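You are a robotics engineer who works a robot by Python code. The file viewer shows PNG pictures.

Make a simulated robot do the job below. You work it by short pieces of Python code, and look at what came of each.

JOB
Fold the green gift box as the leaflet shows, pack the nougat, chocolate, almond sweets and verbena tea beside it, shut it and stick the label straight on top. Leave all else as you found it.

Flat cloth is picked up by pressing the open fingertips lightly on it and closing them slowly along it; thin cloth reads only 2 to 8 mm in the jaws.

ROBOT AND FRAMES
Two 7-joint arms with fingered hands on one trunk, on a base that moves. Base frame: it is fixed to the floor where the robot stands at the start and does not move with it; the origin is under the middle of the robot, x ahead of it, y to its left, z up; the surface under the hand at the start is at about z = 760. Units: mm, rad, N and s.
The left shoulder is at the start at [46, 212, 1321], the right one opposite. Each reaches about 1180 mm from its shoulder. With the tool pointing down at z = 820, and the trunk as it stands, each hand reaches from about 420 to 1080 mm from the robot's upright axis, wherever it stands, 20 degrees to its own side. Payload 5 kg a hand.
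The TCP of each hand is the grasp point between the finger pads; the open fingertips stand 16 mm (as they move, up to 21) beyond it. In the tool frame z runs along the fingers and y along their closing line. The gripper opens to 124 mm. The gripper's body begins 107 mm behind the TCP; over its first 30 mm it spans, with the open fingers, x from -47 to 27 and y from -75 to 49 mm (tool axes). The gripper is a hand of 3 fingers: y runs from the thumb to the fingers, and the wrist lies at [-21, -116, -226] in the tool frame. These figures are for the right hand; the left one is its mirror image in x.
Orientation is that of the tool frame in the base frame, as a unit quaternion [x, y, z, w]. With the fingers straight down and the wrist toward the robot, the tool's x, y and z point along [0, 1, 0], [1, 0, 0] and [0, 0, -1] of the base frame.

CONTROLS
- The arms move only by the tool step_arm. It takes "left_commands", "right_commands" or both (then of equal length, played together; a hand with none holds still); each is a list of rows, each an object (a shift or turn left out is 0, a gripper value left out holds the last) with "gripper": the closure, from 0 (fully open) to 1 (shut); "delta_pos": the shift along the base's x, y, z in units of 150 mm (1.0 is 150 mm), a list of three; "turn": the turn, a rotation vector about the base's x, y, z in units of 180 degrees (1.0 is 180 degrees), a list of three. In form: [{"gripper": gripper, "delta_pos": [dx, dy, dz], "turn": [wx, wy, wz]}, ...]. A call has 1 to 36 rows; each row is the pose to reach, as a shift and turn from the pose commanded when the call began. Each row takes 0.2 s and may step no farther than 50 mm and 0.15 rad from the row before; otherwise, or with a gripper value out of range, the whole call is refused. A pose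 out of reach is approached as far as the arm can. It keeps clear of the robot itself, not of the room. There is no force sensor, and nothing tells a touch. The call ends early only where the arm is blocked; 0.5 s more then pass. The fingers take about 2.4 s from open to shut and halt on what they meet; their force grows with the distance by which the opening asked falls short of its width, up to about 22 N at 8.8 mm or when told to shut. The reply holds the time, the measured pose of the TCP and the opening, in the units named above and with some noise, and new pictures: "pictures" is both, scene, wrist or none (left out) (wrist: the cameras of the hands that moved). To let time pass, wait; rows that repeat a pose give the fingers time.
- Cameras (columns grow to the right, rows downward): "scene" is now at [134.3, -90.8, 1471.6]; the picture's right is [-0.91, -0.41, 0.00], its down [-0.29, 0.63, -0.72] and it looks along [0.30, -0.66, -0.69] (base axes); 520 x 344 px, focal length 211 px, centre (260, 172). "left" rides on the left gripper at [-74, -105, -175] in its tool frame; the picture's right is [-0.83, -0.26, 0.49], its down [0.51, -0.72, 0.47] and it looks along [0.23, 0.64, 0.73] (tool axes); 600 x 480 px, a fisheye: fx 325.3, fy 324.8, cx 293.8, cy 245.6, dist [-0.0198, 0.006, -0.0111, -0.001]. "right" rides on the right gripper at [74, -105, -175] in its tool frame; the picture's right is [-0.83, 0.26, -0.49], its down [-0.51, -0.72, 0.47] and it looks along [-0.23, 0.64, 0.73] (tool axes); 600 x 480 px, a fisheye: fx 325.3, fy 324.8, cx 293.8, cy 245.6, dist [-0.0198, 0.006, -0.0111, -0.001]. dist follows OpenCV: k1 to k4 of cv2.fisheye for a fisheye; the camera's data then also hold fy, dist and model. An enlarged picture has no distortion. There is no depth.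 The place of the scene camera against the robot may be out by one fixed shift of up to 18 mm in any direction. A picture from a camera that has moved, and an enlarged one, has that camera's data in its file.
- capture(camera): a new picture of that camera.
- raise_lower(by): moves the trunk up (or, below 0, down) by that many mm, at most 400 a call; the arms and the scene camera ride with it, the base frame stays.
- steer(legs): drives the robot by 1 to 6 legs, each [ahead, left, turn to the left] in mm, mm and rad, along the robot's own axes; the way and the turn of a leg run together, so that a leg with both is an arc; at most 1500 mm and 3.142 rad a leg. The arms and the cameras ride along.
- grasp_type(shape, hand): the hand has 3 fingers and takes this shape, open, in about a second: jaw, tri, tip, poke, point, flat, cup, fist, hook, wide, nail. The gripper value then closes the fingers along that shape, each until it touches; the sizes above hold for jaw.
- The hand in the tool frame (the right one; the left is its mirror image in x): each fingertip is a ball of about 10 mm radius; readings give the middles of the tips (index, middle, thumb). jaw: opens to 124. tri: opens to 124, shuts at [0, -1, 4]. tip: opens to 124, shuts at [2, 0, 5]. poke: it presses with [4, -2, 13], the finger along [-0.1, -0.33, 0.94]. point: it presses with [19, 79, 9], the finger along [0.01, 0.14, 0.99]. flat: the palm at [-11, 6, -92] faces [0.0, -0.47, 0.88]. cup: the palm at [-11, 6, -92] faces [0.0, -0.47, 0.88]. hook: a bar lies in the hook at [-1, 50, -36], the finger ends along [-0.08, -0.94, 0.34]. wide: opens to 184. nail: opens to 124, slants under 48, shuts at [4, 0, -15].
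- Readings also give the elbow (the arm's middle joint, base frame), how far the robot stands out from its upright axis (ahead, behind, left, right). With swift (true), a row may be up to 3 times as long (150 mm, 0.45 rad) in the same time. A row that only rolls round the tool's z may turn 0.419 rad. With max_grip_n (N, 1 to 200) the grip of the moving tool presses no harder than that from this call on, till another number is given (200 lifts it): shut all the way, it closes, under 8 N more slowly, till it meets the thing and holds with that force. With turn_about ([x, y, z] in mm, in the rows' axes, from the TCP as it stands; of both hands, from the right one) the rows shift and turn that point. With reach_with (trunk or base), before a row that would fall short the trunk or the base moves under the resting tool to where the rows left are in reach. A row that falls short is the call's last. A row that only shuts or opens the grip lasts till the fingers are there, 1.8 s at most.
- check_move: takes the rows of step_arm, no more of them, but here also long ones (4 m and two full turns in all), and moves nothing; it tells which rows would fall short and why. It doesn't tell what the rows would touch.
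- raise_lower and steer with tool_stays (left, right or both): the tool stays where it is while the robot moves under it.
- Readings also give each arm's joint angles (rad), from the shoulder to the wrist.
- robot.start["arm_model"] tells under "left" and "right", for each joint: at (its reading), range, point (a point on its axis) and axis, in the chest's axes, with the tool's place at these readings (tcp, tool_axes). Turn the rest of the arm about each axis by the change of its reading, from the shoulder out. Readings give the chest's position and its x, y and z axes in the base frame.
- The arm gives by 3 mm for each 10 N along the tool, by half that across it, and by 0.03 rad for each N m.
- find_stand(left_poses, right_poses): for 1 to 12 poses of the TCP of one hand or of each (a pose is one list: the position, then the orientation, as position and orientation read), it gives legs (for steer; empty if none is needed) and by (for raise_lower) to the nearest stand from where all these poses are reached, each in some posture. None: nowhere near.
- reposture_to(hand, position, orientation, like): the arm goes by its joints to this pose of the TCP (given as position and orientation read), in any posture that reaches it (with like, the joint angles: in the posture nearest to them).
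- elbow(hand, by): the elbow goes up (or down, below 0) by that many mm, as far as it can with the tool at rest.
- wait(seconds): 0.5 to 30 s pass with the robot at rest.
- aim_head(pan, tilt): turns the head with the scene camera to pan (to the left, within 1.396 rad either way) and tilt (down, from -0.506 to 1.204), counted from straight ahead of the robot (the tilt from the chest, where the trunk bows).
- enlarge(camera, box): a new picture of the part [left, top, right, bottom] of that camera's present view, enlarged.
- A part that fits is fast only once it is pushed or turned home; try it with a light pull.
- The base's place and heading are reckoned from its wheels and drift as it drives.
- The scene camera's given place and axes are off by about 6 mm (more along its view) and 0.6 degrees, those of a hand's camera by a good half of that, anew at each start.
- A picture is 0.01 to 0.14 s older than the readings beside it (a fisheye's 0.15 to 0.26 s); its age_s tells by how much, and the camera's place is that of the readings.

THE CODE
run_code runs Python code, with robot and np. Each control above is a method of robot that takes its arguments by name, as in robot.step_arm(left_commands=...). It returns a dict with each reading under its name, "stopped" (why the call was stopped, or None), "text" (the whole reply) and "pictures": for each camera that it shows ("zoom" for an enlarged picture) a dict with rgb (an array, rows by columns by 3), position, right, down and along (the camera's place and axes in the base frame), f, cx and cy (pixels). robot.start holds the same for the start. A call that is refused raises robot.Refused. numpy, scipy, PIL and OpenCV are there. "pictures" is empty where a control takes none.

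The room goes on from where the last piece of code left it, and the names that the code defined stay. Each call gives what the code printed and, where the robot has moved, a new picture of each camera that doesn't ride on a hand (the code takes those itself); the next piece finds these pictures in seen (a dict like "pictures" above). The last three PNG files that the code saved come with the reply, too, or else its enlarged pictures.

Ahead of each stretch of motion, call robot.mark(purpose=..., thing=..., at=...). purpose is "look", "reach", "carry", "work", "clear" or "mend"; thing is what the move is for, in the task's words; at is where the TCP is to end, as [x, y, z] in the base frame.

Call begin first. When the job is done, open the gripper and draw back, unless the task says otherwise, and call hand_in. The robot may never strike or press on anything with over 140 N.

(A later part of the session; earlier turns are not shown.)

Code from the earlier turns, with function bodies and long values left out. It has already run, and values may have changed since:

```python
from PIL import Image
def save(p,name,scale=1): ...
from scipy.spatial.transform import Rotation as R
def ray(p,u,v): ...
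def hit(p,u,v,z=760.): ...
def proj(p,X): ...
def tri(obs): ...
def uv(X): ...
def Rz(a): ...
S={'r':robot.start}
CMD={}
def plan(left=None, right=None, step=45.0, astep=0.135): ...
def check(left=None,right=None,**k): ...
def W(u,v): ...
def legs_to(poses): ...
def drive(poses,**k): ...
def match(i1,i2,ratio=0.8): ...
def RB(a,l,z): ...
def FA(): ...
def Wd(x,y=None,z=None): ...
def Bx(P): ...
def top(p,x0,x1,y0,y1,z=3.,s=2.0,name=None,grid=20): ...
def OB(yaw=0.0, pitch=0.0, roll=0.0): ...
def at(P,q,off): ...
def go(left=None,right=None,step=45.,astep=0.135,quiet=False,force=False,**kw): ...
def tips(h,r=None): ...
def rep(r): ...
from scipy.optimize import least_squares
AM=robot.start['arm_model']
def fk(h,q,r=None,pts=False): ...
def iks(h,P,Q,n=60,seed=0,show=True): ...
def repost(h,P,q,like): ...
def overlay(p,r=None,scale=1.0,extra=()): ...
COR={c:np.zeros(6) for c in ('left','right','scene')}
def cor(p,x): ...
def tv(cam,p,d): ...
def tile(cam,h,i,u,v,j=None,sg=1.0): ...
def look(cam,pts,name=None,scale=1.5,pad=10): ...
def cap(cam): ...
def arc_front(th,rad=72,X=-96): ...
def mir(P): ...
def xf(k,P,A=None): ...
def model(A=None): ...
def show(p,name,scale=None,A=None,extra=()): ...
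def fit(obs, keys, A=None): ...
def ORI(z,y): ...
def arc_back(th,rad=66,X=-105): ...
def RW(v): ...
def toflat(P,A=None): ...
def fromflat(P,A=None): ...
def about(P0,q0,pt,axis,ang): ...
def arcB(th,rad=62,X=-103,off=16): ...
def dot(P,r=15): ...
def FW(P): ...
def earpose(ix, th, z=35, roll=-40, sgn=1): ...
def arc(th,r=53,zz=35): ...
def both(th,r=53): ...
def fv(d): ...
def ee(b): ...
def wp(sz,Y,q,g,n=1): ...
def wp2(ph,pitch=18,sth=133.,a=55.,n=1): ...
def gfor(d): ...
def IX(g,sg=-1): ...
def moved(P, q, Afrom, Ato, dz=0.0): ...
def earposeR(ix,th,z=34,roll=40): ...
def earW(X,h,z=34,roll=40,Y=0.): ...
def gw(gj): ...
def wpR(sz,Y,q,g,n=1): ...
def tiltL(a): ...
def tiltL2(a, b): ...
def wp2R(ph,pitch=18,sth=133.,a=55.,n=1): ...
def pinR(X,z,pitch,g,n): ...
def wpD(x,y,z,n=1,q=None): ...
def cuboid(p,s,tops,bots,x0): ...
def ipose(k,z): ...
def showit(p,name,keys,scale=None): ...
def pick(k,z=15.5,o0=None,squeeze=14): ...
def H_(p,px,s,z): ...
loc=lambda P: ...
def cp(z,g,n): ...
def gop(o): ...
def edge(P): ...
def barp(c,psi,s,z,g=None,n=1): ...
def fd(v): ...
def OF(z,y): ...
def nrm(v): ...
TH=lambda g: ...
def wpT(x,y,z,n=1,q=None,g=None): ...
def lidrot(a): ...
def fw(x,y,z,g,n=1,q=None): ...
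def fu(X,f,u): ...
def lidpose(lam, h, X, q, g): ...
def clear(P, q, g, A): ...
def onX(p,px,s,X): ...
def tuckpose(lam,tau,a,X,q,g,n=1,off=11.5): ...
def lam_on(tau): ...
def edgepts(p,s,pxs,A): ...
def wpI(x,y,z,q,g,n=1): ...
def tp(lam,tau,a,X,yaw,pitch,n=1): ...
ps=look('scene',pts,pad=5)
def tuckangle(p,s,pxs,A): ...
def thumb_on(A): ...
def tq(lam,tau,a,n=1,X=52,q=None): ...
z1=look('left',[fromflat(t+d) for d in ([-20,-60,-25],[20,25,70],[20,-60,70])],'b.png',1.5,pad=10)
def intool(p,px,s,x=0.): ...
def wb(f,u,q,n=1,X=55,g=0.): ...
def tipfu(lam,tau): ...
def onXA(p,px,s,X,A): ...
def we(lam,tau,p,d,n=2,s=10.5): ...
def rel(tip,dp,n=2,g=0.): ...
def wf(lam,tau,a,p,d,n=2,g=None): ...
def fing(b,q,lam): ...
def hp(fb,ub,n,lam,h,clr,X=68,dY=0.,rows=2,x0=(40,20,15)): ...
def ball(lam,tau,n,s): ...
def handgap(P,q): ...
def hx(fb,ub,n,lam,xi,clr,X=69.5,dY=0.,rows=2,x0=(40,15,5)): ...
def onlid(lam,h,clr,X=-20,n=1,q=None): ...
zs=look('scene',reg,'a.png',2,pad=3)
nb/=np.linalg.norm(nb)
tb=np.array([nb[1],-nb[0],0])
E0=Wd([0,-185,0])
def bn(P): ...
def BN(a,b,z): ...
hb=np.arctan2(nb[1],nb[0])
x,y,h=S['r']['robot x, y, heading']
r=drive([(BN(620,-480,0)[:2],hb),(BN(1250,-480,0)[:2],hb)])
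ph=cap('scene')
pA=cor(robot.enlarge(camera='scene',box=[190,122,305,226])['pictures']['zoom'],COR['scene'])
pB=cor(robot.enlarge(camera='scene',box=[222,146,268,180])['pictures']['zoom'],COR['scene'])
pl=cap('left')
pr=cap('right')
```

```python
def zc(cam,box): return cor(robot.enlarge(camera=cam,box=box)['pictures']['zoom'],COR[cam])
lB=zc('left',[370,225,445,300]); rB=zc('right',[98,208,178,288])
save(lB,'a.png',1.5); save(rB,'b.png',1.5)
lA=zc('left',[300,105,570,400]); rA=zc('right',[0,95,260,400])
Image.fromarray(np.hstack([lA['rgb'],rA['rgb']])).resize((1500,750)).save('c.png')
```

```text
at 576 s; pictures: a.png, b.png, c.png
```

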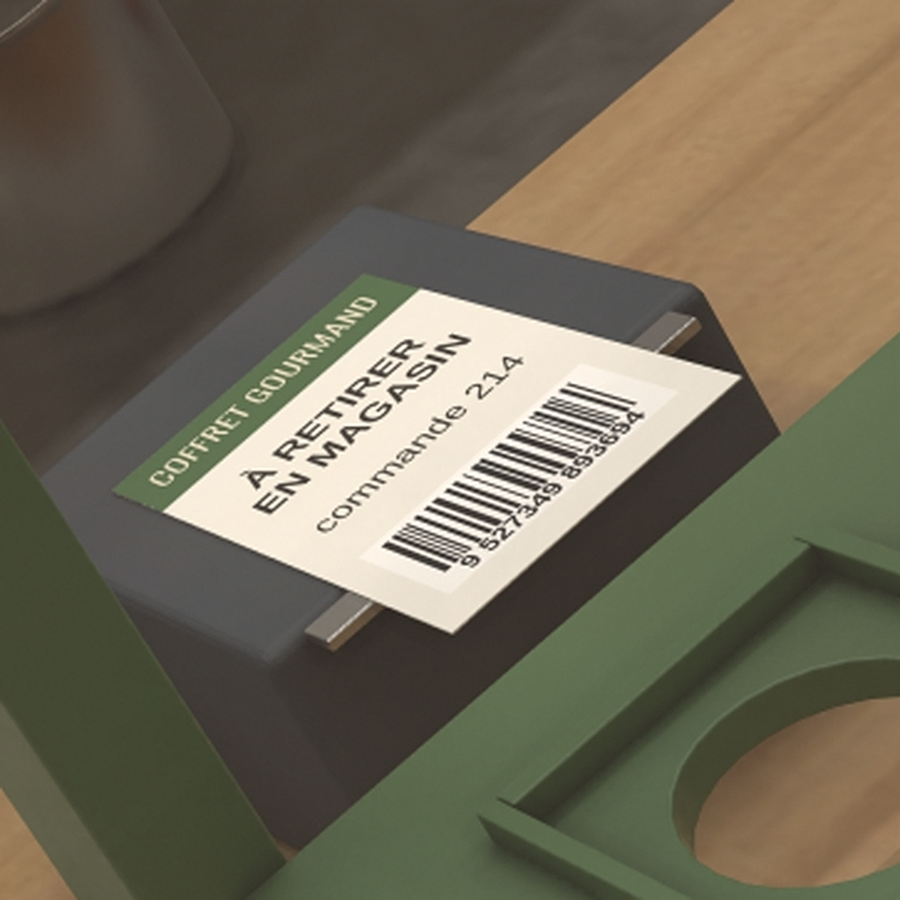

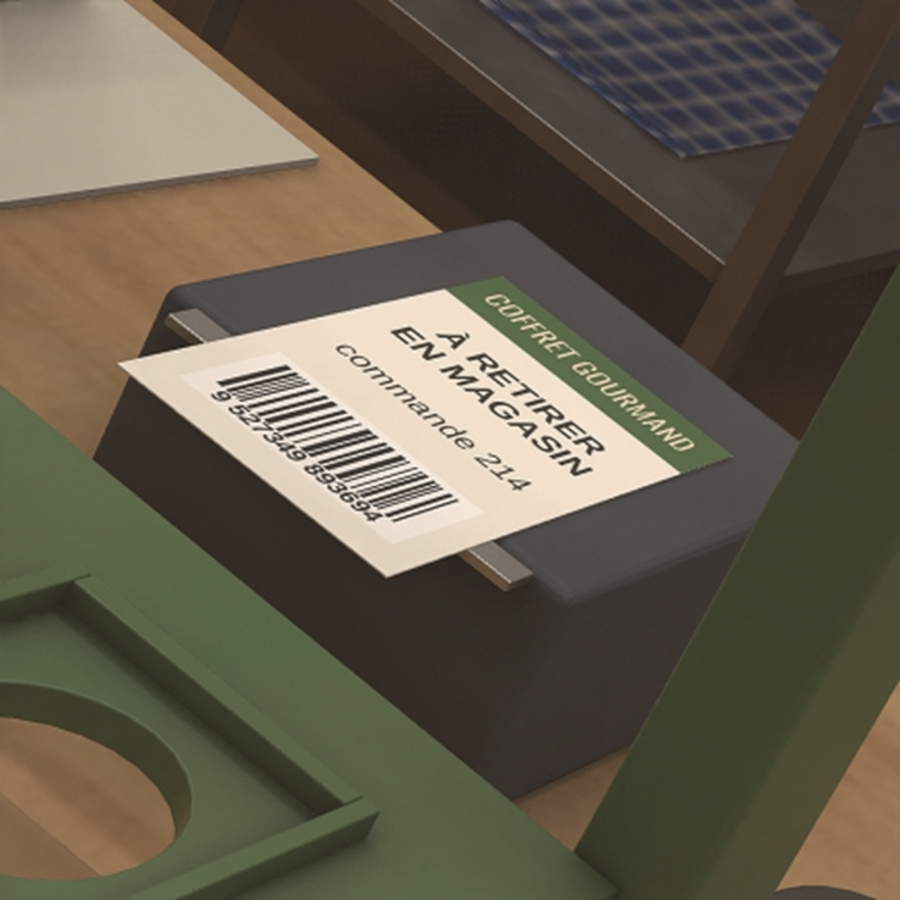

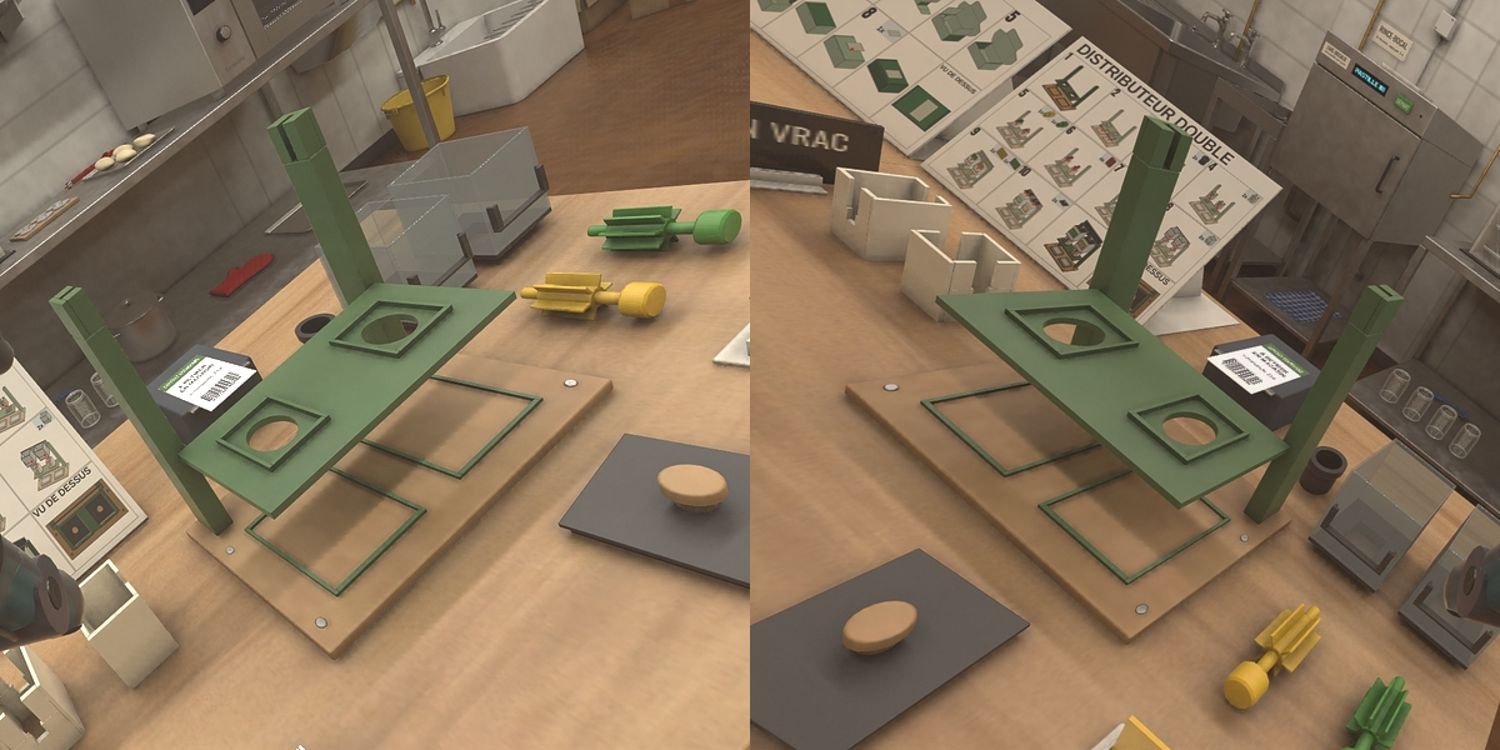

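```python
def T3(*o):
    X,res=tri([(p,(px[0]+.5)/s-.5,(px[1]+.5)/s-.5) for p,s,px in o]); d=[round(float(np.linalg.norm(np.cross(X-p['position'],ray(p,(px[0]+.5)/s-.5,(px[1]+.5)/s-.5)))),1) for p,s,px in o]; return X,d
M={}
for nm,a,b,c in [('nearL',(357,496),(454,633),(118,364)),('nearR',(676,492),(741,377),(387,577)),('farL',(379,195),(112,493),(501,276)),('farR',(674,193),(366,273),(734,458)),
                 ('barL',(314,428),(326,642),(166,314)),('barR',(724,423),(696,318),(511,583)),('dispNL',(281,412),(268,658),(172,292)),('dispNR',(760,408),(694,287),(567,598))]:
    X,d=T3((pB,2,a),(lB,1.5,b),(rB,1.5,c)); X2,_=T3((lB,1.5,b),(rB,1.5,c)); M[nm]=X; print(nm,bn(X),d,bn(X2))
sl=1.25; o=lambda px:(px[0]-750,px[1])
for nm,a,b,c in [('plateNL',(274,494),(274,512),(936,297)),('plateNR',(741,494),(514,292),(1181,502)),('plateFL',(304,351),(179,455),(1100,288)),('plateFR',(725,350),(377,282),(1287,444)),
                 ('postL_NL',(238,100),(62,302),(1143,116)),('postR_NR',(771,104),(307,108),(1385,301)),('baseNL',(250,642),(334,651),(846,384)),('baseNR',(777,642),(611,379),(1130,635))]:
    X,d=T3((pA,2,a),(lA,sl,b),(rA,sl,o(c))); M[nm]=X; print(nm,bn(X),d)
print('label size',np.linalg.norm(M['nearL']-M['nearR']),np.linalg.norm(M['nearL']-M['farL']),np.linalg.norm(M['nearR']-M['farR']))
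print('cup',T3((lA,sl,(316,325)),(rA,sl,o((1327,461))))[0].round(),bn(T3((lA,sl,(316,325)),(rA,sl,o((1327,461))))[0]))
print('bin top NL',bn(hit(pA,783/2,318/2,890)),'bin bottom NL',bn(hit(pA,793/2,432/2,761)),'leaflet BR',bn(hit(pA,290/2,372/2,761)),'leaflet TR',bn(T3((ph,2,(417,234)),(rA,sl,o((1282,187))))[0]))
print('edge',bn(hit(ph,100,517/2,761)),bn(hit(ph,350,514/2,761)),'robot',bn([*S['r']['robot x, y, heading'][:2],0]))
```

```text
nearL [1163.4  405.1  836.8] [4.1, 2.8, 1.3] [1164.1  403.2  835.7]
nearR [1239.   407.5  836.3] [3.6, 2.4, 1.2] [1239.6  405.9  835.4]
farL [1159.9  519.4  836.3] [4.1, 3.1, 1.1] [1160.7  517.2  835.4]
farR [1236.3  521.6  836. ] [3.7, 2.7, 1.1] [1237.3  519.8  835.2]
barL [1150.6  429.2  836. ] [4.6, 2.7, 1.9] [1151.1  427.   834.9]
barR [1250.2  432.4  835.4] [4.1, 2.8, 1.3] [1251.   430.6  834.4]
dispNL [1142.2  438.2  834.4] [3.9, 2.1, 1.9] [1143.   436.4  833.5]
dispNR [1258.5  441.4  834. ] [2.8, 2.0, 0.8] [1259.1  440.1  833.4]
plateNL [1079.6  197.7  887. ] [5.7, 3.3, 2.5]
plateNR [1356.   201.6  885.4] [3.1, 2.4, 0.8]
plateFL [1077.6  322.9  886.2] [4.2, 4.9, 0.7]
plateFR [1353.8  320.3  889.3] [3.8, 3.2, 0.7]
postL_NL [1067.2  322.7 1081.3] [5.3, 2.0, 3.6]
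postR_NR [1367.1  326.7 1079.4] [2.5, 0.8, 1.8]
baseNL [1051.3  169.2  776.9] [5.6, 3.6, 2.2]
baseNR [1385.   173.6  774. ] [3.0, 2.1, 1.2]
label size 75.65276781391962 114.44585929766367 114.12808824537026
cup [830. 527. 806.] [1359.2  436.1  805.7]
bin top NL [1394.9  355.5  890. ] bin bottom NL [1414.8  370.1  761. ] leaflet BR [1029.5  434.4  761. ] leaflet TR [1024.4  581.1 1026.6]
edge [680.5  13.9 761. ] [1607.1   18.7  761. ] robot [1282.5 -477.6    0. ]
at 576 s; pictures: none, as the robot has not moved
```

```python
def stand(a,b,dh):
    r=S['r']; x,y,h=r['robot x, y, heading']; P=BN(a,b,0); Rr_=Rz(hb+dh-h)
    return {'chest position':Rr_.apply(np.array(r['chest position'])-[x,y,0])+P,'chest axes':Rr_.apply(np.array(r['chest axes']))}
OBS={'postR':((1340,321,770),(1369,352,1083)),'postL':((1065,321,770),(1094,352,1083)),'plate':((1076,196,876),(1358,324,897)),'bins':((1395,355,761),(1680,520,895)),'cup':((1333,410,761),(1385,462,810))}
def sphs(P,q,J=None):
    T=[([8,60,4],11),([-16,60,4],11),([0,-58,3],11),([8,72,-45],14),([-16,72,-45],14),([0,-58,-60],16),([-4,45,-100],28),([-3,-42,-95],23),([-5,0,-125],38),([74,-105,-175],27),([30,-100,-190],25),([-10,-55,-170],48),([-21,-116,-226],62)]
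    o=[(P+q.apply(c),r_,'hand%d'%i) for i,(c,r_) in enumerate(T)]
    if J is not None:
        d=J[3]-J[5]; L=np.linalg.norm(d); d/=L
        o+=[(J[5],62,'w5'),(J[6],60,'w6')]+[(J[5]+d*t,r_,'f%d'%t) for t,r_ in ((40,55),(80,55),(120,62),(160,74),(200,76),(250,66),(300,60),(380,60),(L,70))]
    return o
def gap(P,q,J=None,only=None):
    best={}
    for c,r_,nm in sphs(P,q,J):
        c=bn(c)
        for k,(lo,hi) in OBS.items():
            d=np.linalg.norm(c-np.clip(c,lo,hi))-r_
            if k not in best or d<best[k][0]: best[k]=(round(float(d)),nm)
    return best
def family(P,Q,st,q0,h='right'):
    rg=np.array(AM[h]['range']); out=[]
    for ez in (1100,1170,1240,1300,1350,1400):
        def f(q):
            p,o,J=fk(h,q,st,True); return np.r_[p-P,200*(o*Q.inv()).as_rotvec(),0.05*(J[3][2]-ez)]
        s=least_squares(f,q0,bounds=(rg[:,0],rg[:,1]),max_nfev=60); p,o,J=fk(h,s.x,st,True)
        out.append((s.x,np.linalg.norm(p-P),J))
    return out
ex=(M['nearR']-M['nearL'])+(M['farR']-M['farL']); ex[2]=0; ex/=np.linalg.norm(ex); ey=np.array([-ex[1],ex[0],0])
def ORB(z,y):
    z=np.array(z,float);z/=np.linalg.norm(z);y=np.array(y,float);y-=z*(y@z);y/=np.linalg.norm(y); return R.from_matrix(np.array([np.cross(y,z),y,z]).T)
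def grasp(rho,c):
    # thumb right, middle finger left, their line along the label's width; the hand leans rho away from the robot
    z=-np.array([0,0,1.])*np.cos(np.radians(rho))-ey*np.sin(np.radians(rho)); q=ORB(z,-ex)*R.from_rotvec([0,0,-np.arctan2(16,95)])
    return c-q.apply([-8,0,4.5]),q
c=(M['nearL']+M['nearR'])/2+10*ey-[0,0,3]
for rho in (12,22):
    P,q=grasp(rho,c); print('rho',rho,[bn(P+q.apply(o)) for o in ([0,-47.5,4],[-16,47.5,5],[8.5,47,5],[-21,-116,-226],[74,-105,-175])],gap(P,q))
    for a,b,dh in ((1450,-250,0),(1560,-240,0.2),(1700,-240,0.5)):
        print(' stand',a,b,dh)
        for x,e,J in family(P,q,stand(a,b,dh),[1.0,0.8,-1.1,1.2,0.5,-0.8,0.5]):
            g_=gap(P,q,J); print('   ',x.round(2),round(e),bn(J[3]).round(),g_['postR'],g_['bins'])
```

```text
rho 12 [array([1249.1,  417.8,  834.1]), array([1152.8,  414.7,  833.1]), array([1158. ,  391.3,  838.1]), array([1310.7,  499. , 1052.4]), array([1318.8,  395.1, 1022.3])] {'postR': (21, 'hand9'), 'postL': (46, 'hand3'), 'plate': (59, 'hand3'), 'bins': (117, 'hand12'), 'cup': (67, 'hand2')}
 stand 1450 -250 0
    [ 1.02 -0.15 -0.8   0.75  1.21 -1.42 -1.13] 0 [1559.  136. 1100.] (-39, 'f160') (100, 'f160')
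    [ 1.24 -0.04 -1.45  0.75  1.88 -1.15 -1.12] 0 [1600.  186. 1170.] (-16, 'f160') (104, 'w6')
    [ 1.44 -0.07 -1.97  0.75  2.47 -0.97 -1.26] 0 [1590.  211. 1240.] (-3, 'f160') (104, 'w6')
    [ 1.54 -0.13 -2.27  0.75  2.86 -0.91 -1.4 ] 0 [1566.  217. 1279.] (2, 'f160') (104, 'w6')
    [ 1.54 -0.13 -2.27  0.76  2.86 -0.91 -1.4 ] 0 [1566.  217. 1279.] (2, 'f160') (104, 'w6')
    [ 1.54 -0.13 -2.28  0.76  2.86 -0.91 -1.4 ] 0 [1567.  218. 1280.] (2, 'f160') (104, 'w6')
 stand 1560 -240 0.2
    [ 1.01 -0.16 -0.63  0.71  1.07 -1.37 -1.06] 0 [1592.  160. 1100.] (-24, 'f160') (100, 'f160')
    [ 1.24 -0.01 -1.4   0.71  1.85 -1.08 -1.03] 0 [1635.  221. 1170.] (2, 'f160') (104, 'w6')
    [ 1.44 -0.04 -1.97  0.71  2.5  -0.9  -1.17] 0 [1621.  245. 1240.] (11, 'f160') (104, 'w6')
    [ 1.53 -0.09 -2.25  0.71  2.86 -0.85 -1.3 ] 0 [1601.  247. 1272.] (13, 'f160') (104, 'w6')
    [ 1.53 -0.09 -2.25  0.71  2.86 -0.84 -1.3 ] 0 [1601.  248. 1273.] (14, 'f160') (104, 'w6')
    [ 1.53 -0.09 -2.25  0.72  2.86 -0.84 -1.3 ] 0 [1601.  248. 1274.] (14, 'f160') (104, 'w6')
 stand 1700 -240 0.5
    [ 1.09 -0.19 -0.13  0.48  0.7  -1.3  -1.11] 0 [1601.  176. 1139.] (-19, 'f160') (104, 'w6')
    [ 1.22 -0.02 -1.07  0.47  1.62 -1.09 -1.01] 0 [1637.  224. 1170.] (3, 'f160') (104, 'w6')
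    [ 1.45 -0.02 -2.14  0.47  2.79 -0.88 -1.19] 0 [1622.  247. 1240.] (12, 'f160') (104, 'w6')
    [ 1.46 -0.03 -2.2   0.48  2.86 -0.87 -1.21] 0 [1620.  247. 1245.] (12, 'f160') (104, 'w6')
    [ 1.47 -0.03 -2.2   0.48  2.86 -0.87 -1.21] 0 [1621.  248. 1246.] (13, 'f160') (104, 'w6')
    [ 1.47 -0.02 -2.2   0.49  2.86 -0.86 -1.21] 1 [1622.  249. 1246.] (13, 'f160') (104, 'w6')
rho 22 [array([1249.1,  417.9,  834. ]), array([1152.8,  414.6,  833.1]), array([1158. ,  392.5,  842.1]), array([1309.6,  535.7, 1035.3]), array([1317.8,  428.3, 1023.8])] {'postR': (52, 'hand9'), 'postL': (53, 'hand0'), 'plate': (63, 'hand0'), 'bins': (103, 'hand12'), 'cup': (67, 'hand2')}
 stand 1450 -250 0
    [ 1.11 -0.35 -0.23  0.36  0.77 -1.56 -1.3 ] 1 [1484.  146. 1156.] (-54, 'f200') (95, 'w6')
    [ 1.17 -0.28 -0.78  0.32  1.34 -1.47 -1.27] 0 [1500.  160. 1170.] (-43, 'f200') (95, 'w6')
    [ 1.39 -0.26 -2.22  0.33  2.86 -1.27 -1.38] 0 [1505.  182. 1217.] (-25, 'f200') (95, 'w6')
    [ 1.4  -0.25 -2.22  0.35  2.86 -1.26 -1.38] 1 [1509.  185. 1220.] (-23, 'f200') (95, 'w6')
    [ 1.4  -0.25 -2.22  0.37  2.86 -1.25 -1.38] 1 [1511.  186. 1222.] (-21, 'f200') (95, 'w6')
    [ 1.4  -0.24 -2.22  0.38  2.86 -1.24 -1.38] 1 [1513.  188. 1223.] (-20, 'f200') (95, 'w6')
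 stand 1560 -240 0.2
    [ 1.15 -0.3  -0.18  0.3   0.8  -1.45 -1.23] 1 [1534.  175. 1169.] (-27, 'f200') (94, 'w6')
    [ 1.19 -0.3  -0.29  0.23  0.91 -1.41 -1.24] 0 [1532.  182. 1184.] (-25, 'f200') (95, 'w6')
    [ 1.26 -0.32 -0.15  0.07  0.82 -1.37 -1.31] 1 [1523.  192. 1218.] (-18, 'f200') (95, 'w6')
    [ 1.28 -0.32 -0.14  0.03  0.81 -1.35 -1.33] 1 [1522.  194. 1225.] (-16, 'f200') (95, 'w6')
    [ 1.38 -0.21 -2.17  0.3   2.86 -1.19 -1.3 ] 1 [1549.  205. 1214.] (-8, 'f200') (95, 'w6')
    [ 1.39 -0.2  -2.17  0.32  2.86 -1.18 -1.29] 1 [1552.  208. 1216.] (-6, 'f200') (95, 'w6')
 stand 1700 -240 0.5
    [ 1.25 -0.13 -0.73  0.18  1.45 -1.2  -1.15] 8 [1592.  206. 1198.] (1, 'f160') (91, 'w6')
    [ 1.27 -0.13 -0.9   0.16  1.63 -1.19 -1.15] 8 [1590.  206. 1201.] (1, 'f160') (91, 'w6')
    [ 1.28 -0.13 -0.98  0.15  1.71 -1.18 -1.16] 8 [1588.  205. 1203.] (0, 'f160') (91, 'w6')
    [ 1.28 -0.13 -1.01  0.14  1.75 -1.18 -1.17] 8 [1586.  204. 1204.] (0, 'f160') (91, 'w6')
    [ 1.29 -0.13 -1.05  0.13  1.79 -1.18 -1.17] 8 [1585.  203. 1205.] (-1, 'f160') (91, 'w6')
    [ 1.29 -0.14 -1.06  0.13  1.8  -1.18 -1.17] 8 [1584.  203. 1206.] (-1, 'f160') (91, 'w6')
at 576 s; pictures: none, as the robot has not moved
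```

```python
print('front right corner',bn(hit(ph,749/2,513/2,761)),'back right',bn(hit(ph,667/2,308/2,761)),'leg foot',bn(hit(ph,640/2,607/2,0)),'bucket',bn(hit(ph,873/2,276/2,0)),'sink',bn(hit(ph,945/2,291/2,0)),'steel leg',bn(hit(ph,822/2,330/2,0)))
P,q=grasp(18,c); print(gap(P,q))
for a,b,dh in ((1950,-40,0.9),(1990,60,1.1),(2020,150,1.3),(2040,250,1.57)):
    print(' stand',a,b,dh)
    for x,e,J in family(P,q,stand(a,b,dh),[1.0,0.8,-1.1,1.2,0.5,-0.8,0.5])[:5]:
        g_=gap(P,q,J); print('   ',x.round(2),round(e),bn(J[3]).round(),g_['postR'],g_['bins'])
```

```text
front right corner [1698.7   20.6  761. ] back right [1701.5  632.9  761. ] leg foot [1652.2   69.9    0. ] bucket [3514.1 1917.5    0. ] sink [3852.4 1755.6   -0. ] steel leg [2920.9 1399.2    0. ]
{'postR': (40, 'hand9'), 'postL': (50, 'hand3'), 'plate': (63, 'hand0'), 'bins': (109, 'hand12'), 'cup': (67, 'hand2')}
 stand 1950 -40 0.9
    [ 1.17 -0.17 -0.09  0.3   0.74 -1.04 -0.85] 1 [1689.  326. 1172.] (40, 'hand9') (98, 'w6')
    [ 1.21 -0.15 -0.26  0.24  0.92 -1.01 -0.86] 0 [1685.  332. 1185.] (40, 'hand9') (98, 'w6')
    [ 1.29 -0.17 -0.1   0.07  0.82 -0.96 -0.95] 0 [1670.  335. 1222.] (40, 'hand9') (98, 'w6')
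    [ 1.39 -0.07 -2.14  0.28  2.86 -0.79 -0.93] 1 [1684.  356. 1216.] (40, 'hand9') (98, 'w6')
    [ 1.4  -0.06 -2.14  0.3   2.86 -0.78 -0.93] 1 [1686.  360. 1218.] (40, 'hand9') (98, 'w6')
 stand 1990 60 1.1
    [ 1.02  0.11 -0.67  0.76  1.12 -0.95 -0.4 ] 0 [1743.  452. 1100.] (40, 'hand9') (94, 'f160')
    [ 1.23  0.24 -1.35  0.76  1.72 -0.69 -0.35] 0 [1734.  510. 1170.] (40, 'hand9') (99, 'w6')
    [ 1.43  0.22 -1.93  0.76  2.39 -0.5  -0.53] 0 [1706.  518. 1240.] (40, 'hand9') (99, 'w6')
    [ 1.53  0.17 -2.23  0.76  2.86 -0.45 -0.74] 0 [1687.  506. 1274.] (40, 'hand9') (99, 'w6')
    [ 1.53  0.17 -2.23  0.76  2.86 -0.44 -0.74] 0 [1687.  507. 1274.] (40, 'hand9') (99, 'w6')
 stand 2020 150 1.3
    [ 1.01  0.33 -0.9   0.97  1.18 -0.81 -0.07] 0 [1746.  574. 1100.] (40, 'hand9') (95, 'f160')
    [ 1.21  0.42 -1.38  0.97  1.52 -0.59  0.01] 0 [1724.  613. 1170.] (40, 'hand9') (99, 'w6')
    [ 1.41  0.41 -1.84  0.97  1.95 -0.39 -0.06] 0 [1694.  618. 1240.] (40, 'hand9') (99, 'w6')
    [ 1.58  0.33 -2.26  0.97  2.7  -0.25 -0.48] 0 [1662.  595. 1300.] (40, 'hand9') (99, 'w6')
    [ 1.6   0.31 -2.32  0.97  2.86 -0.24 -0.59] 0 [1658.  589. 1309.] (40, 'hand9') (99, 'w6')
 stand 2040 250 1.57
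    [ 0.93  0.56 -0.92  1.2   1.02 -0.74  0.31] 0 [1716.  688. 1100.] (40, 'hand9') (99, 'w6')
    [ 1.14  0.65 -1.34  1.2   1.19 -0.55  0.47] 0 [1686.  717. 1170.] (40, 'hand9') (99, 'w6')
    [ 1.37  0.65 -1.76  1.2   1.34 -0.36  0.6 ] 0 [1654.  718. 1240.] (40, 'hand9') (99, 'w6')
    [ 1.56  0.59 -2.13  1.2   1.5  -0.19  0.7 ] 0 [1624.  697. 1300.] (40, 'hand9') (99, 'w6')
    [ 1.7   0.48 -2.46  1.2   2.41 -0.01  0.03] 0 [1598.  658. 1350.] (40, 'hand9') (99, 'w6')
at 576 s; pictures: none, as the robot has not moved
```

```python
M0=dict(M); robot.mark(purpose='reach',thing='label',at=grasp(18,c)[0].tolist())
r=drive([(BN(1850,-430,0)[:2],hb+0.35),(BN(2040,-150,0)[:2],hb+0.95),(BN(2010,120,0)[:2],hb+1.25)]); S['r']=r
print(bn([*r['robot x, y, heading'][:2],0]),r['robot x, y, heading'][2]-hb)
def zp(cam,P,half,name=None,s=1.5):
    p=robot.capture(camera=cam)['pictures'][cam]; cc=proj(p,np.array([P]))[0]; H,Wi=p['rgb'].shape[:2]
    z=zc(cam,[float(max(0,cc[0]-half)),float(max(0,cc[1]-half)),float(min(Wi,cc[0]+half)),float(min(H,cc[1]+half))])
    if name: save(z,name,s)
    return z
LC=sum(M[k] for k in ('nearL','nearR','farL','farR'))/4
pB=zp('scene',LC,20,'a.png',2); lB=zp('left',LC,45,'b.png'); rB=zp('right',LC,70,'c.png')
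```

```text
[[-50.286, -570.293, 0.357], [109.554, -325.57, 0.6], [149.768, -227.872, 0.3]]
t=587.2 stopped=None
 left: [1226.9, 405.3, 1114.7] q[0.833, -0.489, -0.129, 0.224] open 90.6 elbow [1844.8, 573.7, 1363.4] j [0.764, 1.566, -0.96, 2.293, 0.241, -0.408, 1.23]
 right: [754.5, 758.0, 1126.3] q[0.95, -0.176, -0.046, 0.253] open 89.7 elbow [765.6, 1406.4, 1278.9] j [0.768, 1.335, -0.838, 2.292, 0.417, -0.656, 1.009]
base [1345.9, 1052.8, -2.272] [ 852. 1481.    0.] [680.0, 260.0, 771.0, 759.0]
[2032.2  136.2    0. ] -5.056591019942094
at 587 s; pictures: scene, a.png, b.png, c.png
```

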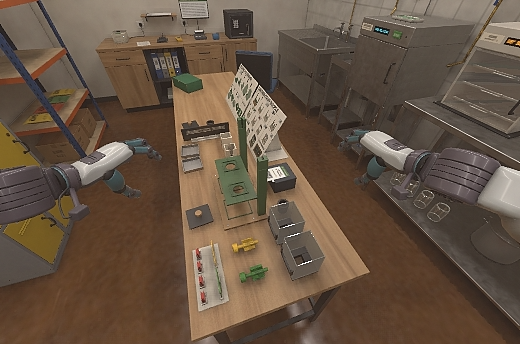

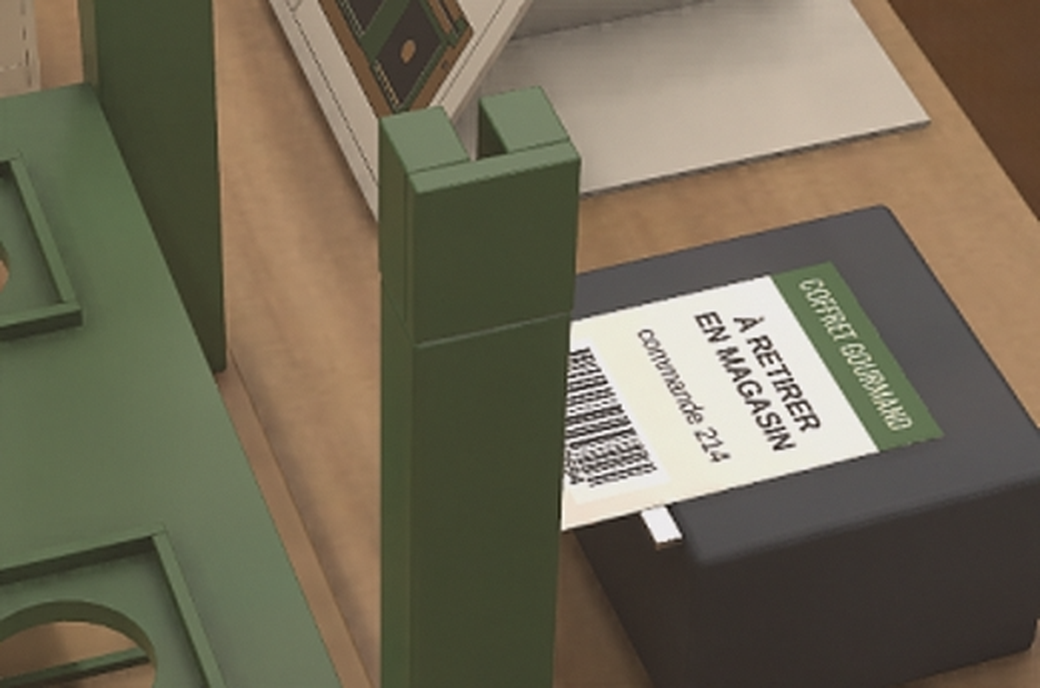

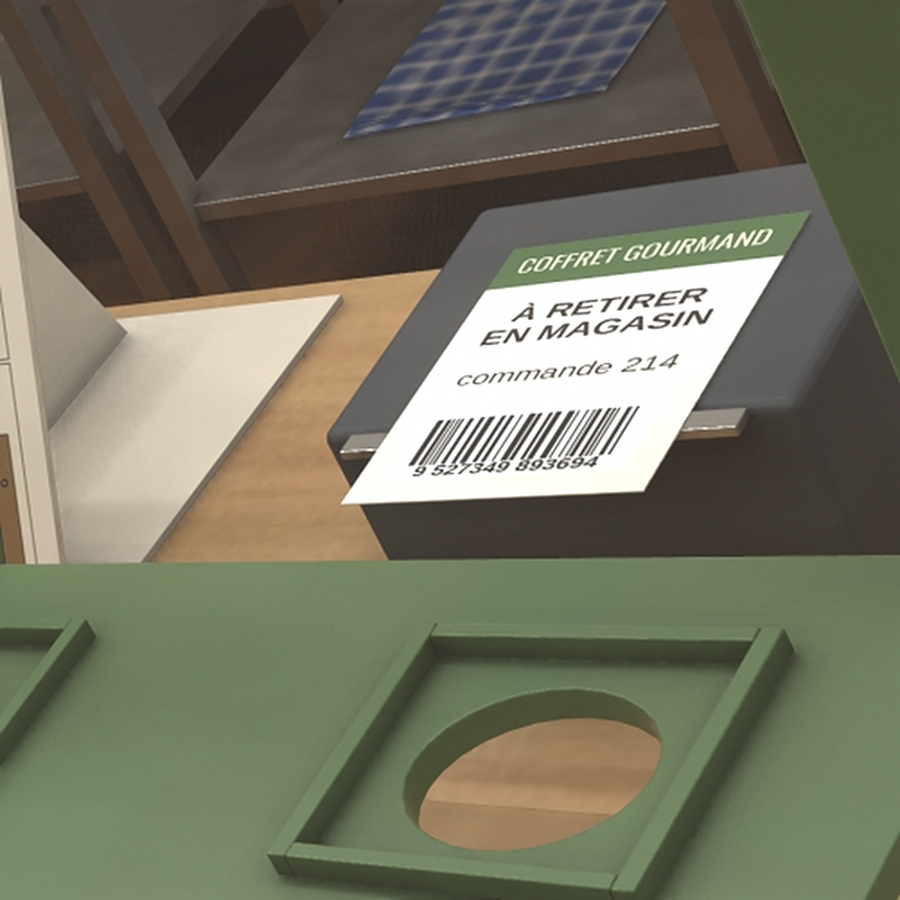

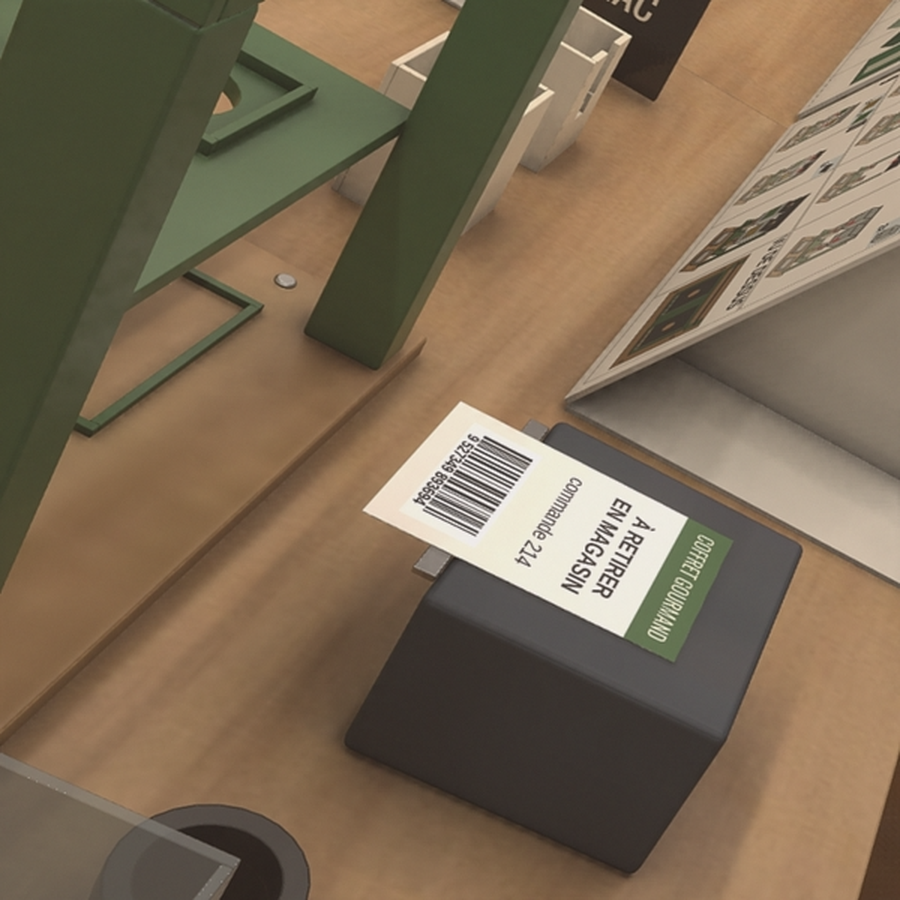

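```python
M={}
for nm,b,c_ in [('nearL',(342,503),(461,401)),('nearR',(644,491),(363,511)),('farL',(510,249),(733,540)),('farR',(811,211),(676,662)),('barL',(343,449),(533,420)),('barR',(741,424),(414,568))]:
    X,d=T3((lB,1.5,b),(rB,1.5,c_)); M[nm]=X; print(nm,bn(X),d,'shift',(bn(X)-bn(M0[nm])).round(1))
print(bn(T3((pB,2,(833,262)),(lB,1.5,(510,249)),(rB,1.5,(733,540)))[0]),T3((pB,2,(833,262)),(lB,1.5,(510,249)),(rB,1.5,(733,540)))[1])
ex=(M['nearR']-M['nearL'])+(M['farR']-M['farL']); el=(M['farL']-M['nearL'])+(M['farR']-M['nearR']); ex[2]=el[2]=0
print(np.linalg.norm(ex)/2,np.linalg.norm(el)/2,np.degrees(np.arctan2(ex@nb,ex@tb)),np.degrees(np.arctan2(-el@tb,el@nb)))
ey=el/np.linalg.norm(el)*0.6+0.4*np.array([-ex[1],ex[0],0])/np.linalg.norm(ex); ey/=np.linalg.norm(ey); ex=np.array([ey[1],-ey[0],0])
print('post R top back corners',bn(hit(pB,580/2,155/2,1080)),bn(hit(pB,541/2,87/2,1080)))
```

```text
nearL [1197.4  441.8  835.9] [0.4, 0.4] shift [34.  36.7 -0.9]
nearR [1272.7  441.4  835.6] [0.4, 0.4] shift [33.7 33.9 -0.7]
farL [1197.1  555.2  835.4] [1.0, 1.0] shift [37.2 35.8 -0.9]
farR [1273.1  555.2  835.3] [0.4, 0.4] shift [36.8 33.6 -0.7]
barL [1186.3  466.7  834.9] [0.6, 0.6] shift [35.7 37.5 -1.1]
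barR [1285.9  465.6  835.3] [0.5, 0.5] shift [35.7 33.2 -0.1]
[1197.5  553.8  835.3] [2.2, 1.7, 1.4]
75.62635143947914 113.59163738113972 -0.13476582036924362 -0.004026194679275959
post R top back corners [1400.8  387.3 1080. ] [1378.7  387.8 1080. ]
at 587 s; pictures: none, as the robot has not moved
```

```python
OBS={k:(np.array(lo)+[35,35,0],np.array(hi)+[35,37,0]) for k,(lo,hi) in OBS.items()}
cG=(M['nearL']+M['nearR'])/2+10*ey-[0,0,3]
Pg,qg=grasp(18,cG)
def sim(wps,h='right'):
    Pl=plan(**{h:wps}) if h=='left' else plan(None,wps); x=np.array(S['r'][h+'_joint angles']); rg=np.array(AM[h]['range']); worst={}
    for P,q,g in Pl[h]:
        x0=x.copy()
        def f(v):
            p,o=fk(h,v); return np.r_[p-P,200*(o*q.inv()).as_rotvec(),2*(v-x0)]
        x=least_squares(f,x0,bounds=(rg[:,0],rg[:,1]),max_nfev=30).x; J=fk(h,x,pts=True)[2]
        for k,v in gap(P,q,J).items():
            if k not in worst or v[0]<worst[k][0]: worst[k]=v
    print(worst,x.round(2),bn(J[3]).round())
print(bn(CMD['right'][0]),bn(Pg))
mid=R.from_rotvec((qg*CMD['right'][1].inv()).as_rotvec()*0.6)*CMD['right'][1]
Rr=[(BN(1290,540,1010),mid,0.25),(Pg+[0,0,75]+25*ey,qg,0.25),(Pg+[0,0,32],qg,0.25,2)]
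sim(Rr+[(Pg,qg,0.25)])
robot.mark(purpose='reach',thing='label',at=Pg.tolist())
r=go(right=Rr)
def btips(h): q=R.from_quat(S['r'][h+'_orientation']); return np.array([bn(np.array(S['r'][h+'_position'])+q.apply(t)) for t in S['r'][h+'_fingertips']])
print(btips('right'),bn(r['right_elbow']),gap(Pg,qg,fk('right',r['right_joint angles'],pts=True)[2]-[0,0,32]))
lB=zp('left',cG+[0,0,15],45,'b.png'); rB=zp('right',cG+[0,0,15],120,'c.png')
```

```text
[1549.3  587.3 1126.3] [1236.4  445.5  839.5]
{'postR': (35, 'hand9'), 'postL': (50, 'hand3'), 'plate': (55, 'hand0'), 'bins': (97, 'w6'), 'cup': (67, 'hand2')} [ 1.1   0.35 -1.13  0.95  1.36 -0.72 -0.08] [1779.  598. 1131.]
t 590.1
 left: tcp [1143.9, -964.0, 354.3] err [-0.6, -0.7, -0.4] aerr 0.3 open 90.6 tips [[1139.6, -913.0, 378.1], [1115.8, -918.3, 378.5], [1155.8, -1010.6, 322.7]] elb [1151.0, -1604.0, 603.0] j [0.76, 1.56, -0.96, 2.29, 0.24, -0.41, 1.23]
 right: tcp [1267.9, -529.4, 114.5] err [0.2, 2.2, 3.0] aerr 0.3 open 96.7 tips [[1213.6, -512.4, 114.6], [1222.7, -493.1, 108.2], [1318.7, -555.5, 108.2]] elb [1810.0, -708.0, 389.0] j [1.14, 0.38, -1.15, 1.01, 1.36, -0.75, -0.02]
[[1181.1  430.1  874.6]
 [1177.5  451.   868.2]
 [1291.9  455.2  868.2]] [1781.1  613.2 1148.6] {'postR': (35, 'hand9'), 'postL': (50, 'hand3'), 'plate': (64, 'hand0'), 'bins': (101, 'w6'), 'cup': (67, 'hand2')}
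at 590 s; pictures: scene, b.png, c.png
```

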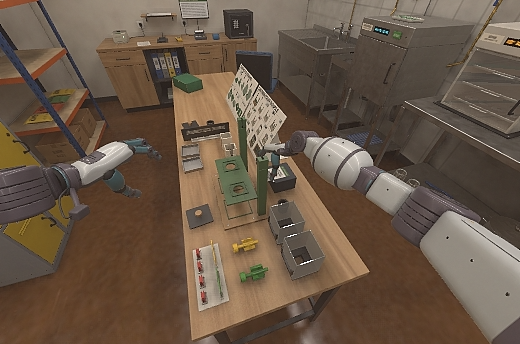

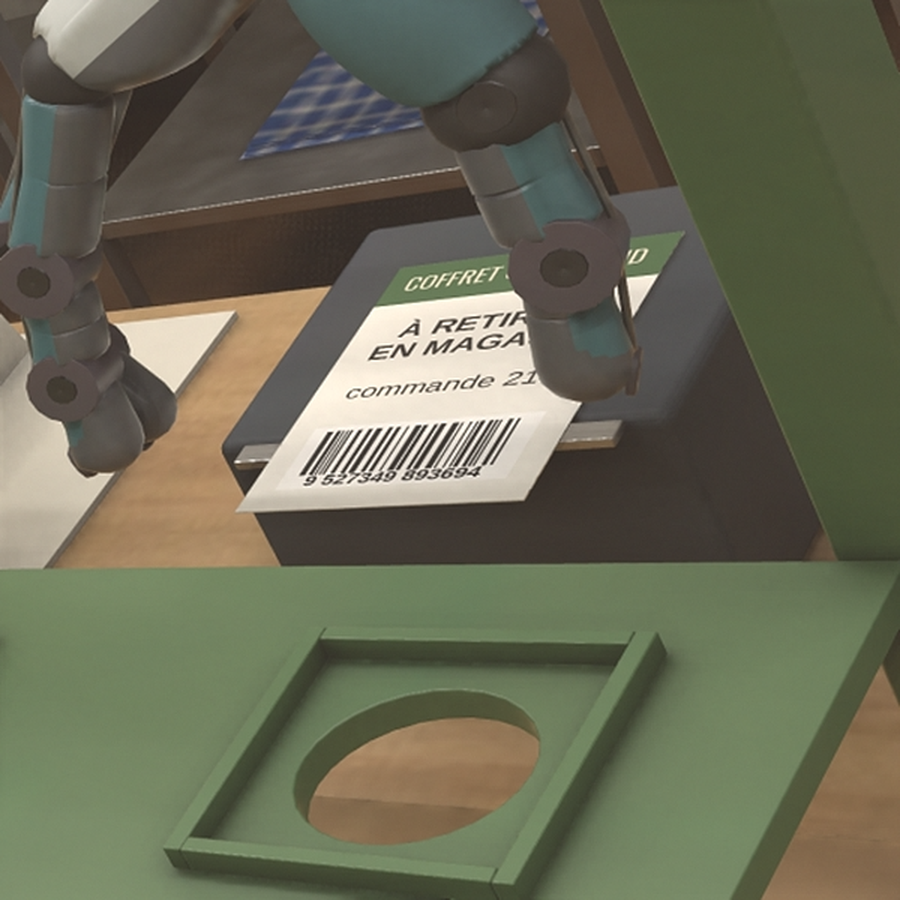

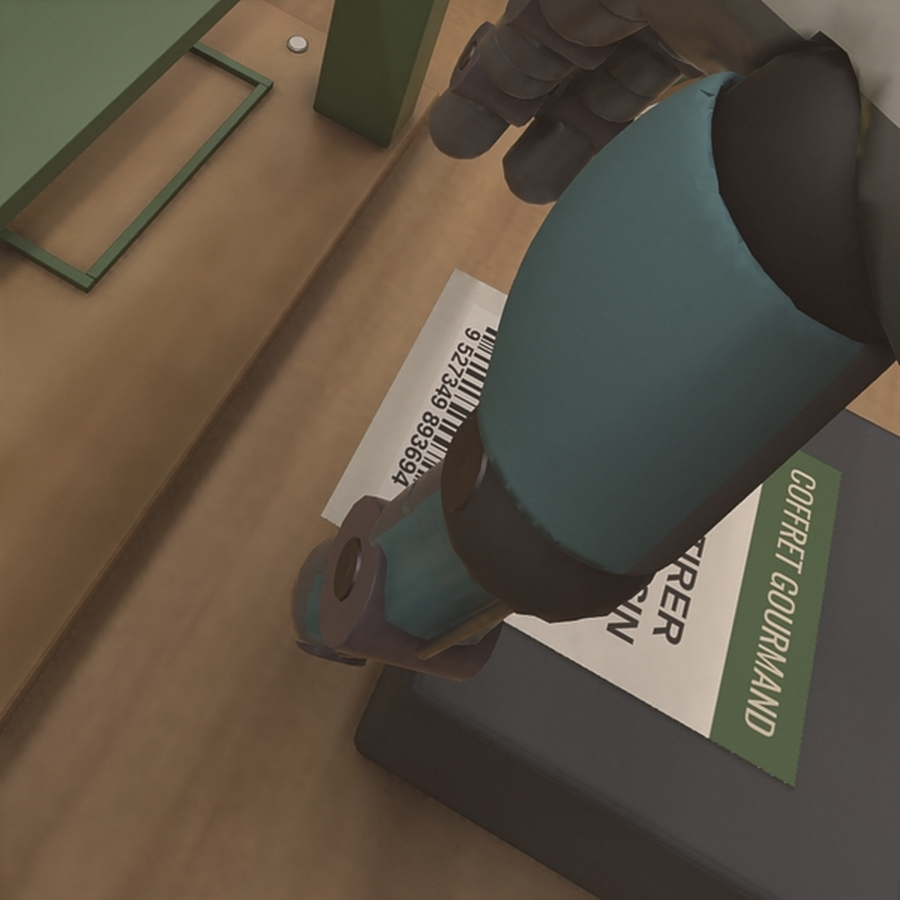

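```python
for nm,b,c_ in [('nearL',(236,512),(457,269)),('nearR',(525,500),(321,516)),('farR',(685,231),(794,786)),('farL',(400,268),(840,472)),('index',(107,438),(467,122)),('middle',(142,408),(541,165)),('thumb',(583,352),(345,600))]:
    X,d=T3((lB,1.5,b),(rB,1.5,c_)); print(nm,bn(X),d)
print(btips('right'))
```

```text
nearL [1194.8  441.9  838. ] [0.5, 0.5]
nearR [1270.1  440.9  838. ] [0.7, 0.7]
farR [1271.1  553.2  838.8] [0.9, 0.9]
farL [1196.6  552.9  839.6] [0.4, 0.4]
index [1180.6  427.8  877. ] [0.5, 0.5]
middle [1177.4  449.4  870.9] [0.9, 0.9]
thumb [1292.1  452.4  872.6] [0.2, 0.2]
[[1181.1  430.1  874.6]
 [1177.5  451.   868.2]
 [1291.9  455.2  868.2]]
at 590 s; pictures: none, as the robot has not moved
```

```python
Pg2=Pg+[0,0,-4]-1.5*ex-0.7*ey
robot.mark(purpose='reach',thing='label',at=Pg2.tolist())
r=go(right=[(Pg2+[0,0,12],qg,0.25),(Pg2,qg,0.25,2),(Pg2,qg,0.38,2),(Pg2,qg,0.47,4)],max_grip_n=8)
print(btips('right'),r['right_fingertips'])
lB=zp('left',cG+[0,0,5],40,'b.png'); rB=zp('right',cG+[0,0,5],120,'c.png')
```

```text
t 594.9
 left: tcp [1144.4, -964.1, 354.0] err [-0.1, -0.8, -0.7] aerr 0.3 open 90.6 tips [[1140.0, -913.1, 377.8], [1116.2, -918.5, 378.2], [1156.3, -1010.7, 322.4]] elb [1151.0, -1604.0, 603.0] j [0.76, 1.56, -0.96, 2.29, 0.24, -0.41, 1.23]
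 right: tcp [1265.9, -529.4, 76.0] err [-0.2, 1.9, 0.5] aerr 0.3 open 64.7 tips [[1223.6, -520.2, 76.4], [1232.7, -499.3, 69.0], [1304.6, -549.2, 70.8]] elb [1792.0, -721.0, 373.0] j [1.11, 0.35, -1.13, 0.93, 1.38, -0.72, -0.1]
[[1193.8  429.4  836.4]
 [1189.2  451.7  829. ]
 [1276.7  452.4  830.8]] [[9.2, 42.0, 4.7], [-14.7, 42.6, 4.9], [-0.1, -43.7, 3.2]]
at 595 s; pictures: scene, b.png, c.png
```

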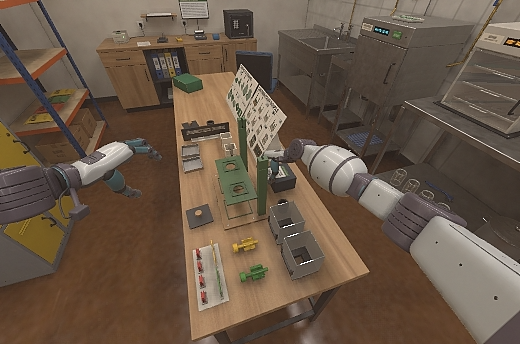

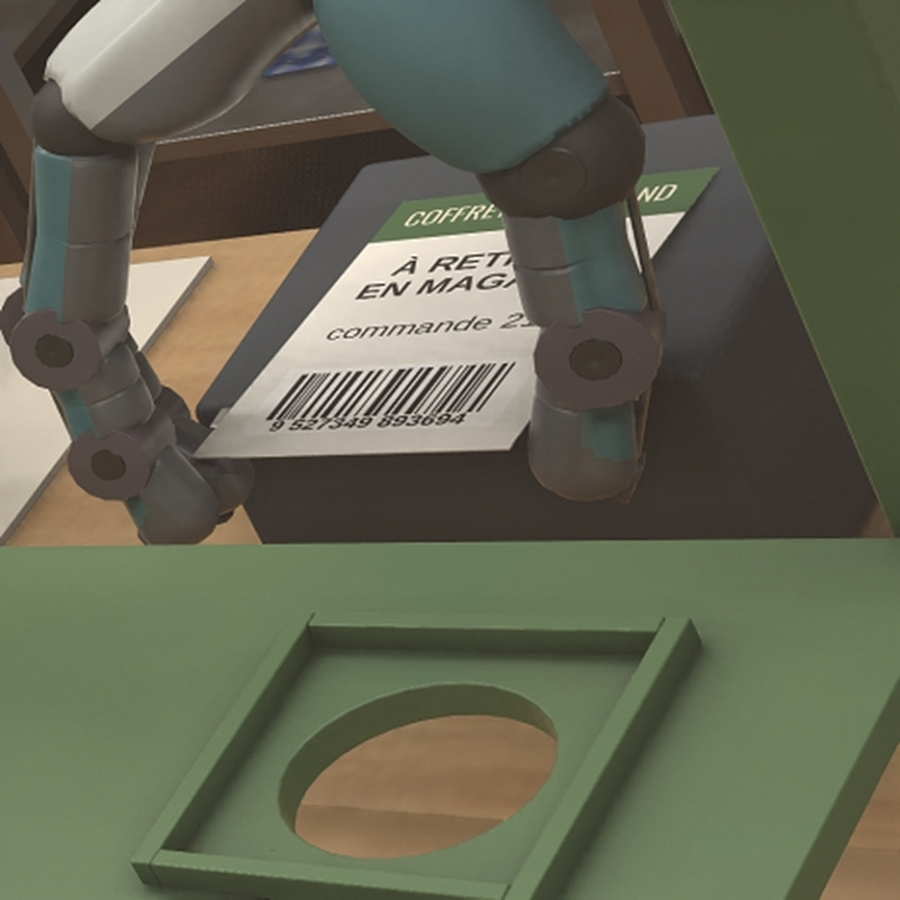

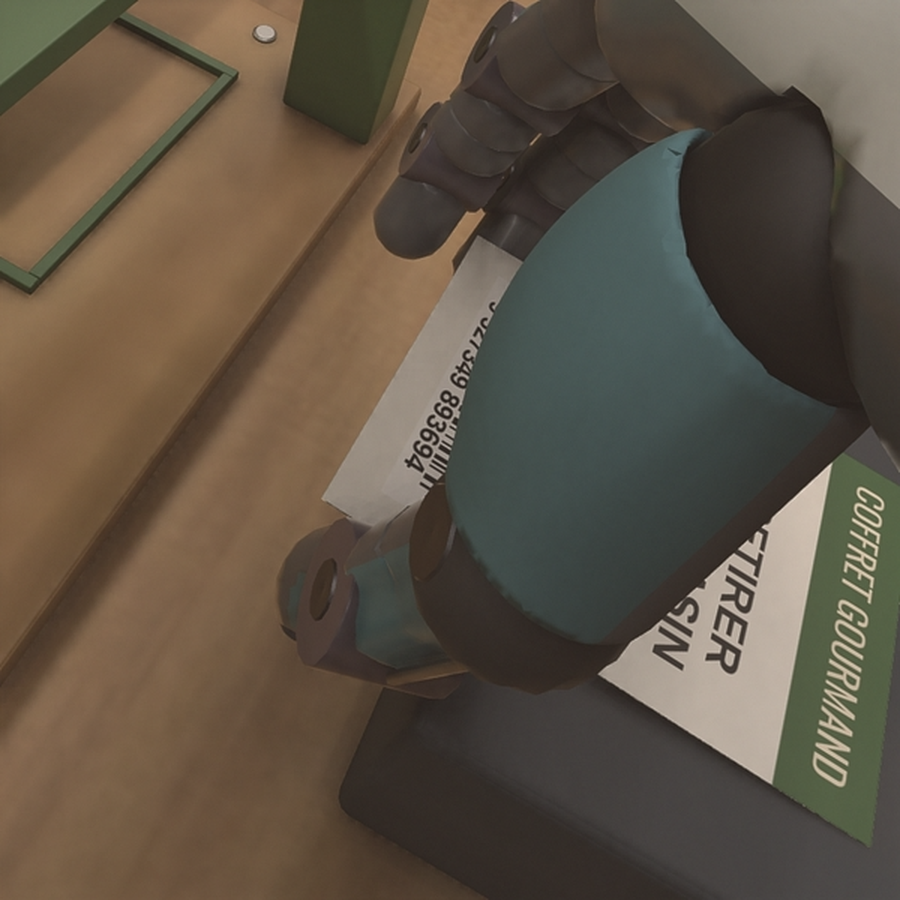

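```python
for nm,b,c_ in [('nearL',(193,457),(478,236)),('nearR',(511,450),(320,499)),('farR',(719,166),(871,848)),('index',(180,505),(412,220)),('thumb',(585,447),(330,582))]:
    X,d=T3((lB,1.5,b),(rB,1.5,c_)); print(nm,bn(X),d)
z1=zp('left',BN(1195,450,836),14,'a.png'); z2=zp('left',BN(1273,450,836),14,'b.png'); z3=zp('scene',LC+[0,0,0],22,'c.png',2)
```

```text
nearL [1192.7  444.8  843.9] [0.7, 0.7]
nearR [1267.4  441.6  843. ] [0.8, 0.8]
farR [1271.8  554.7  837.2] [0.8, 0.8]
index [1195.4  429.3  841.4] [0.7, 0.7]
thumb [1277.3  450.2  836. ] [0.9, 0.9]
at 595 s; pictures: a.png, b.png, c.png
```

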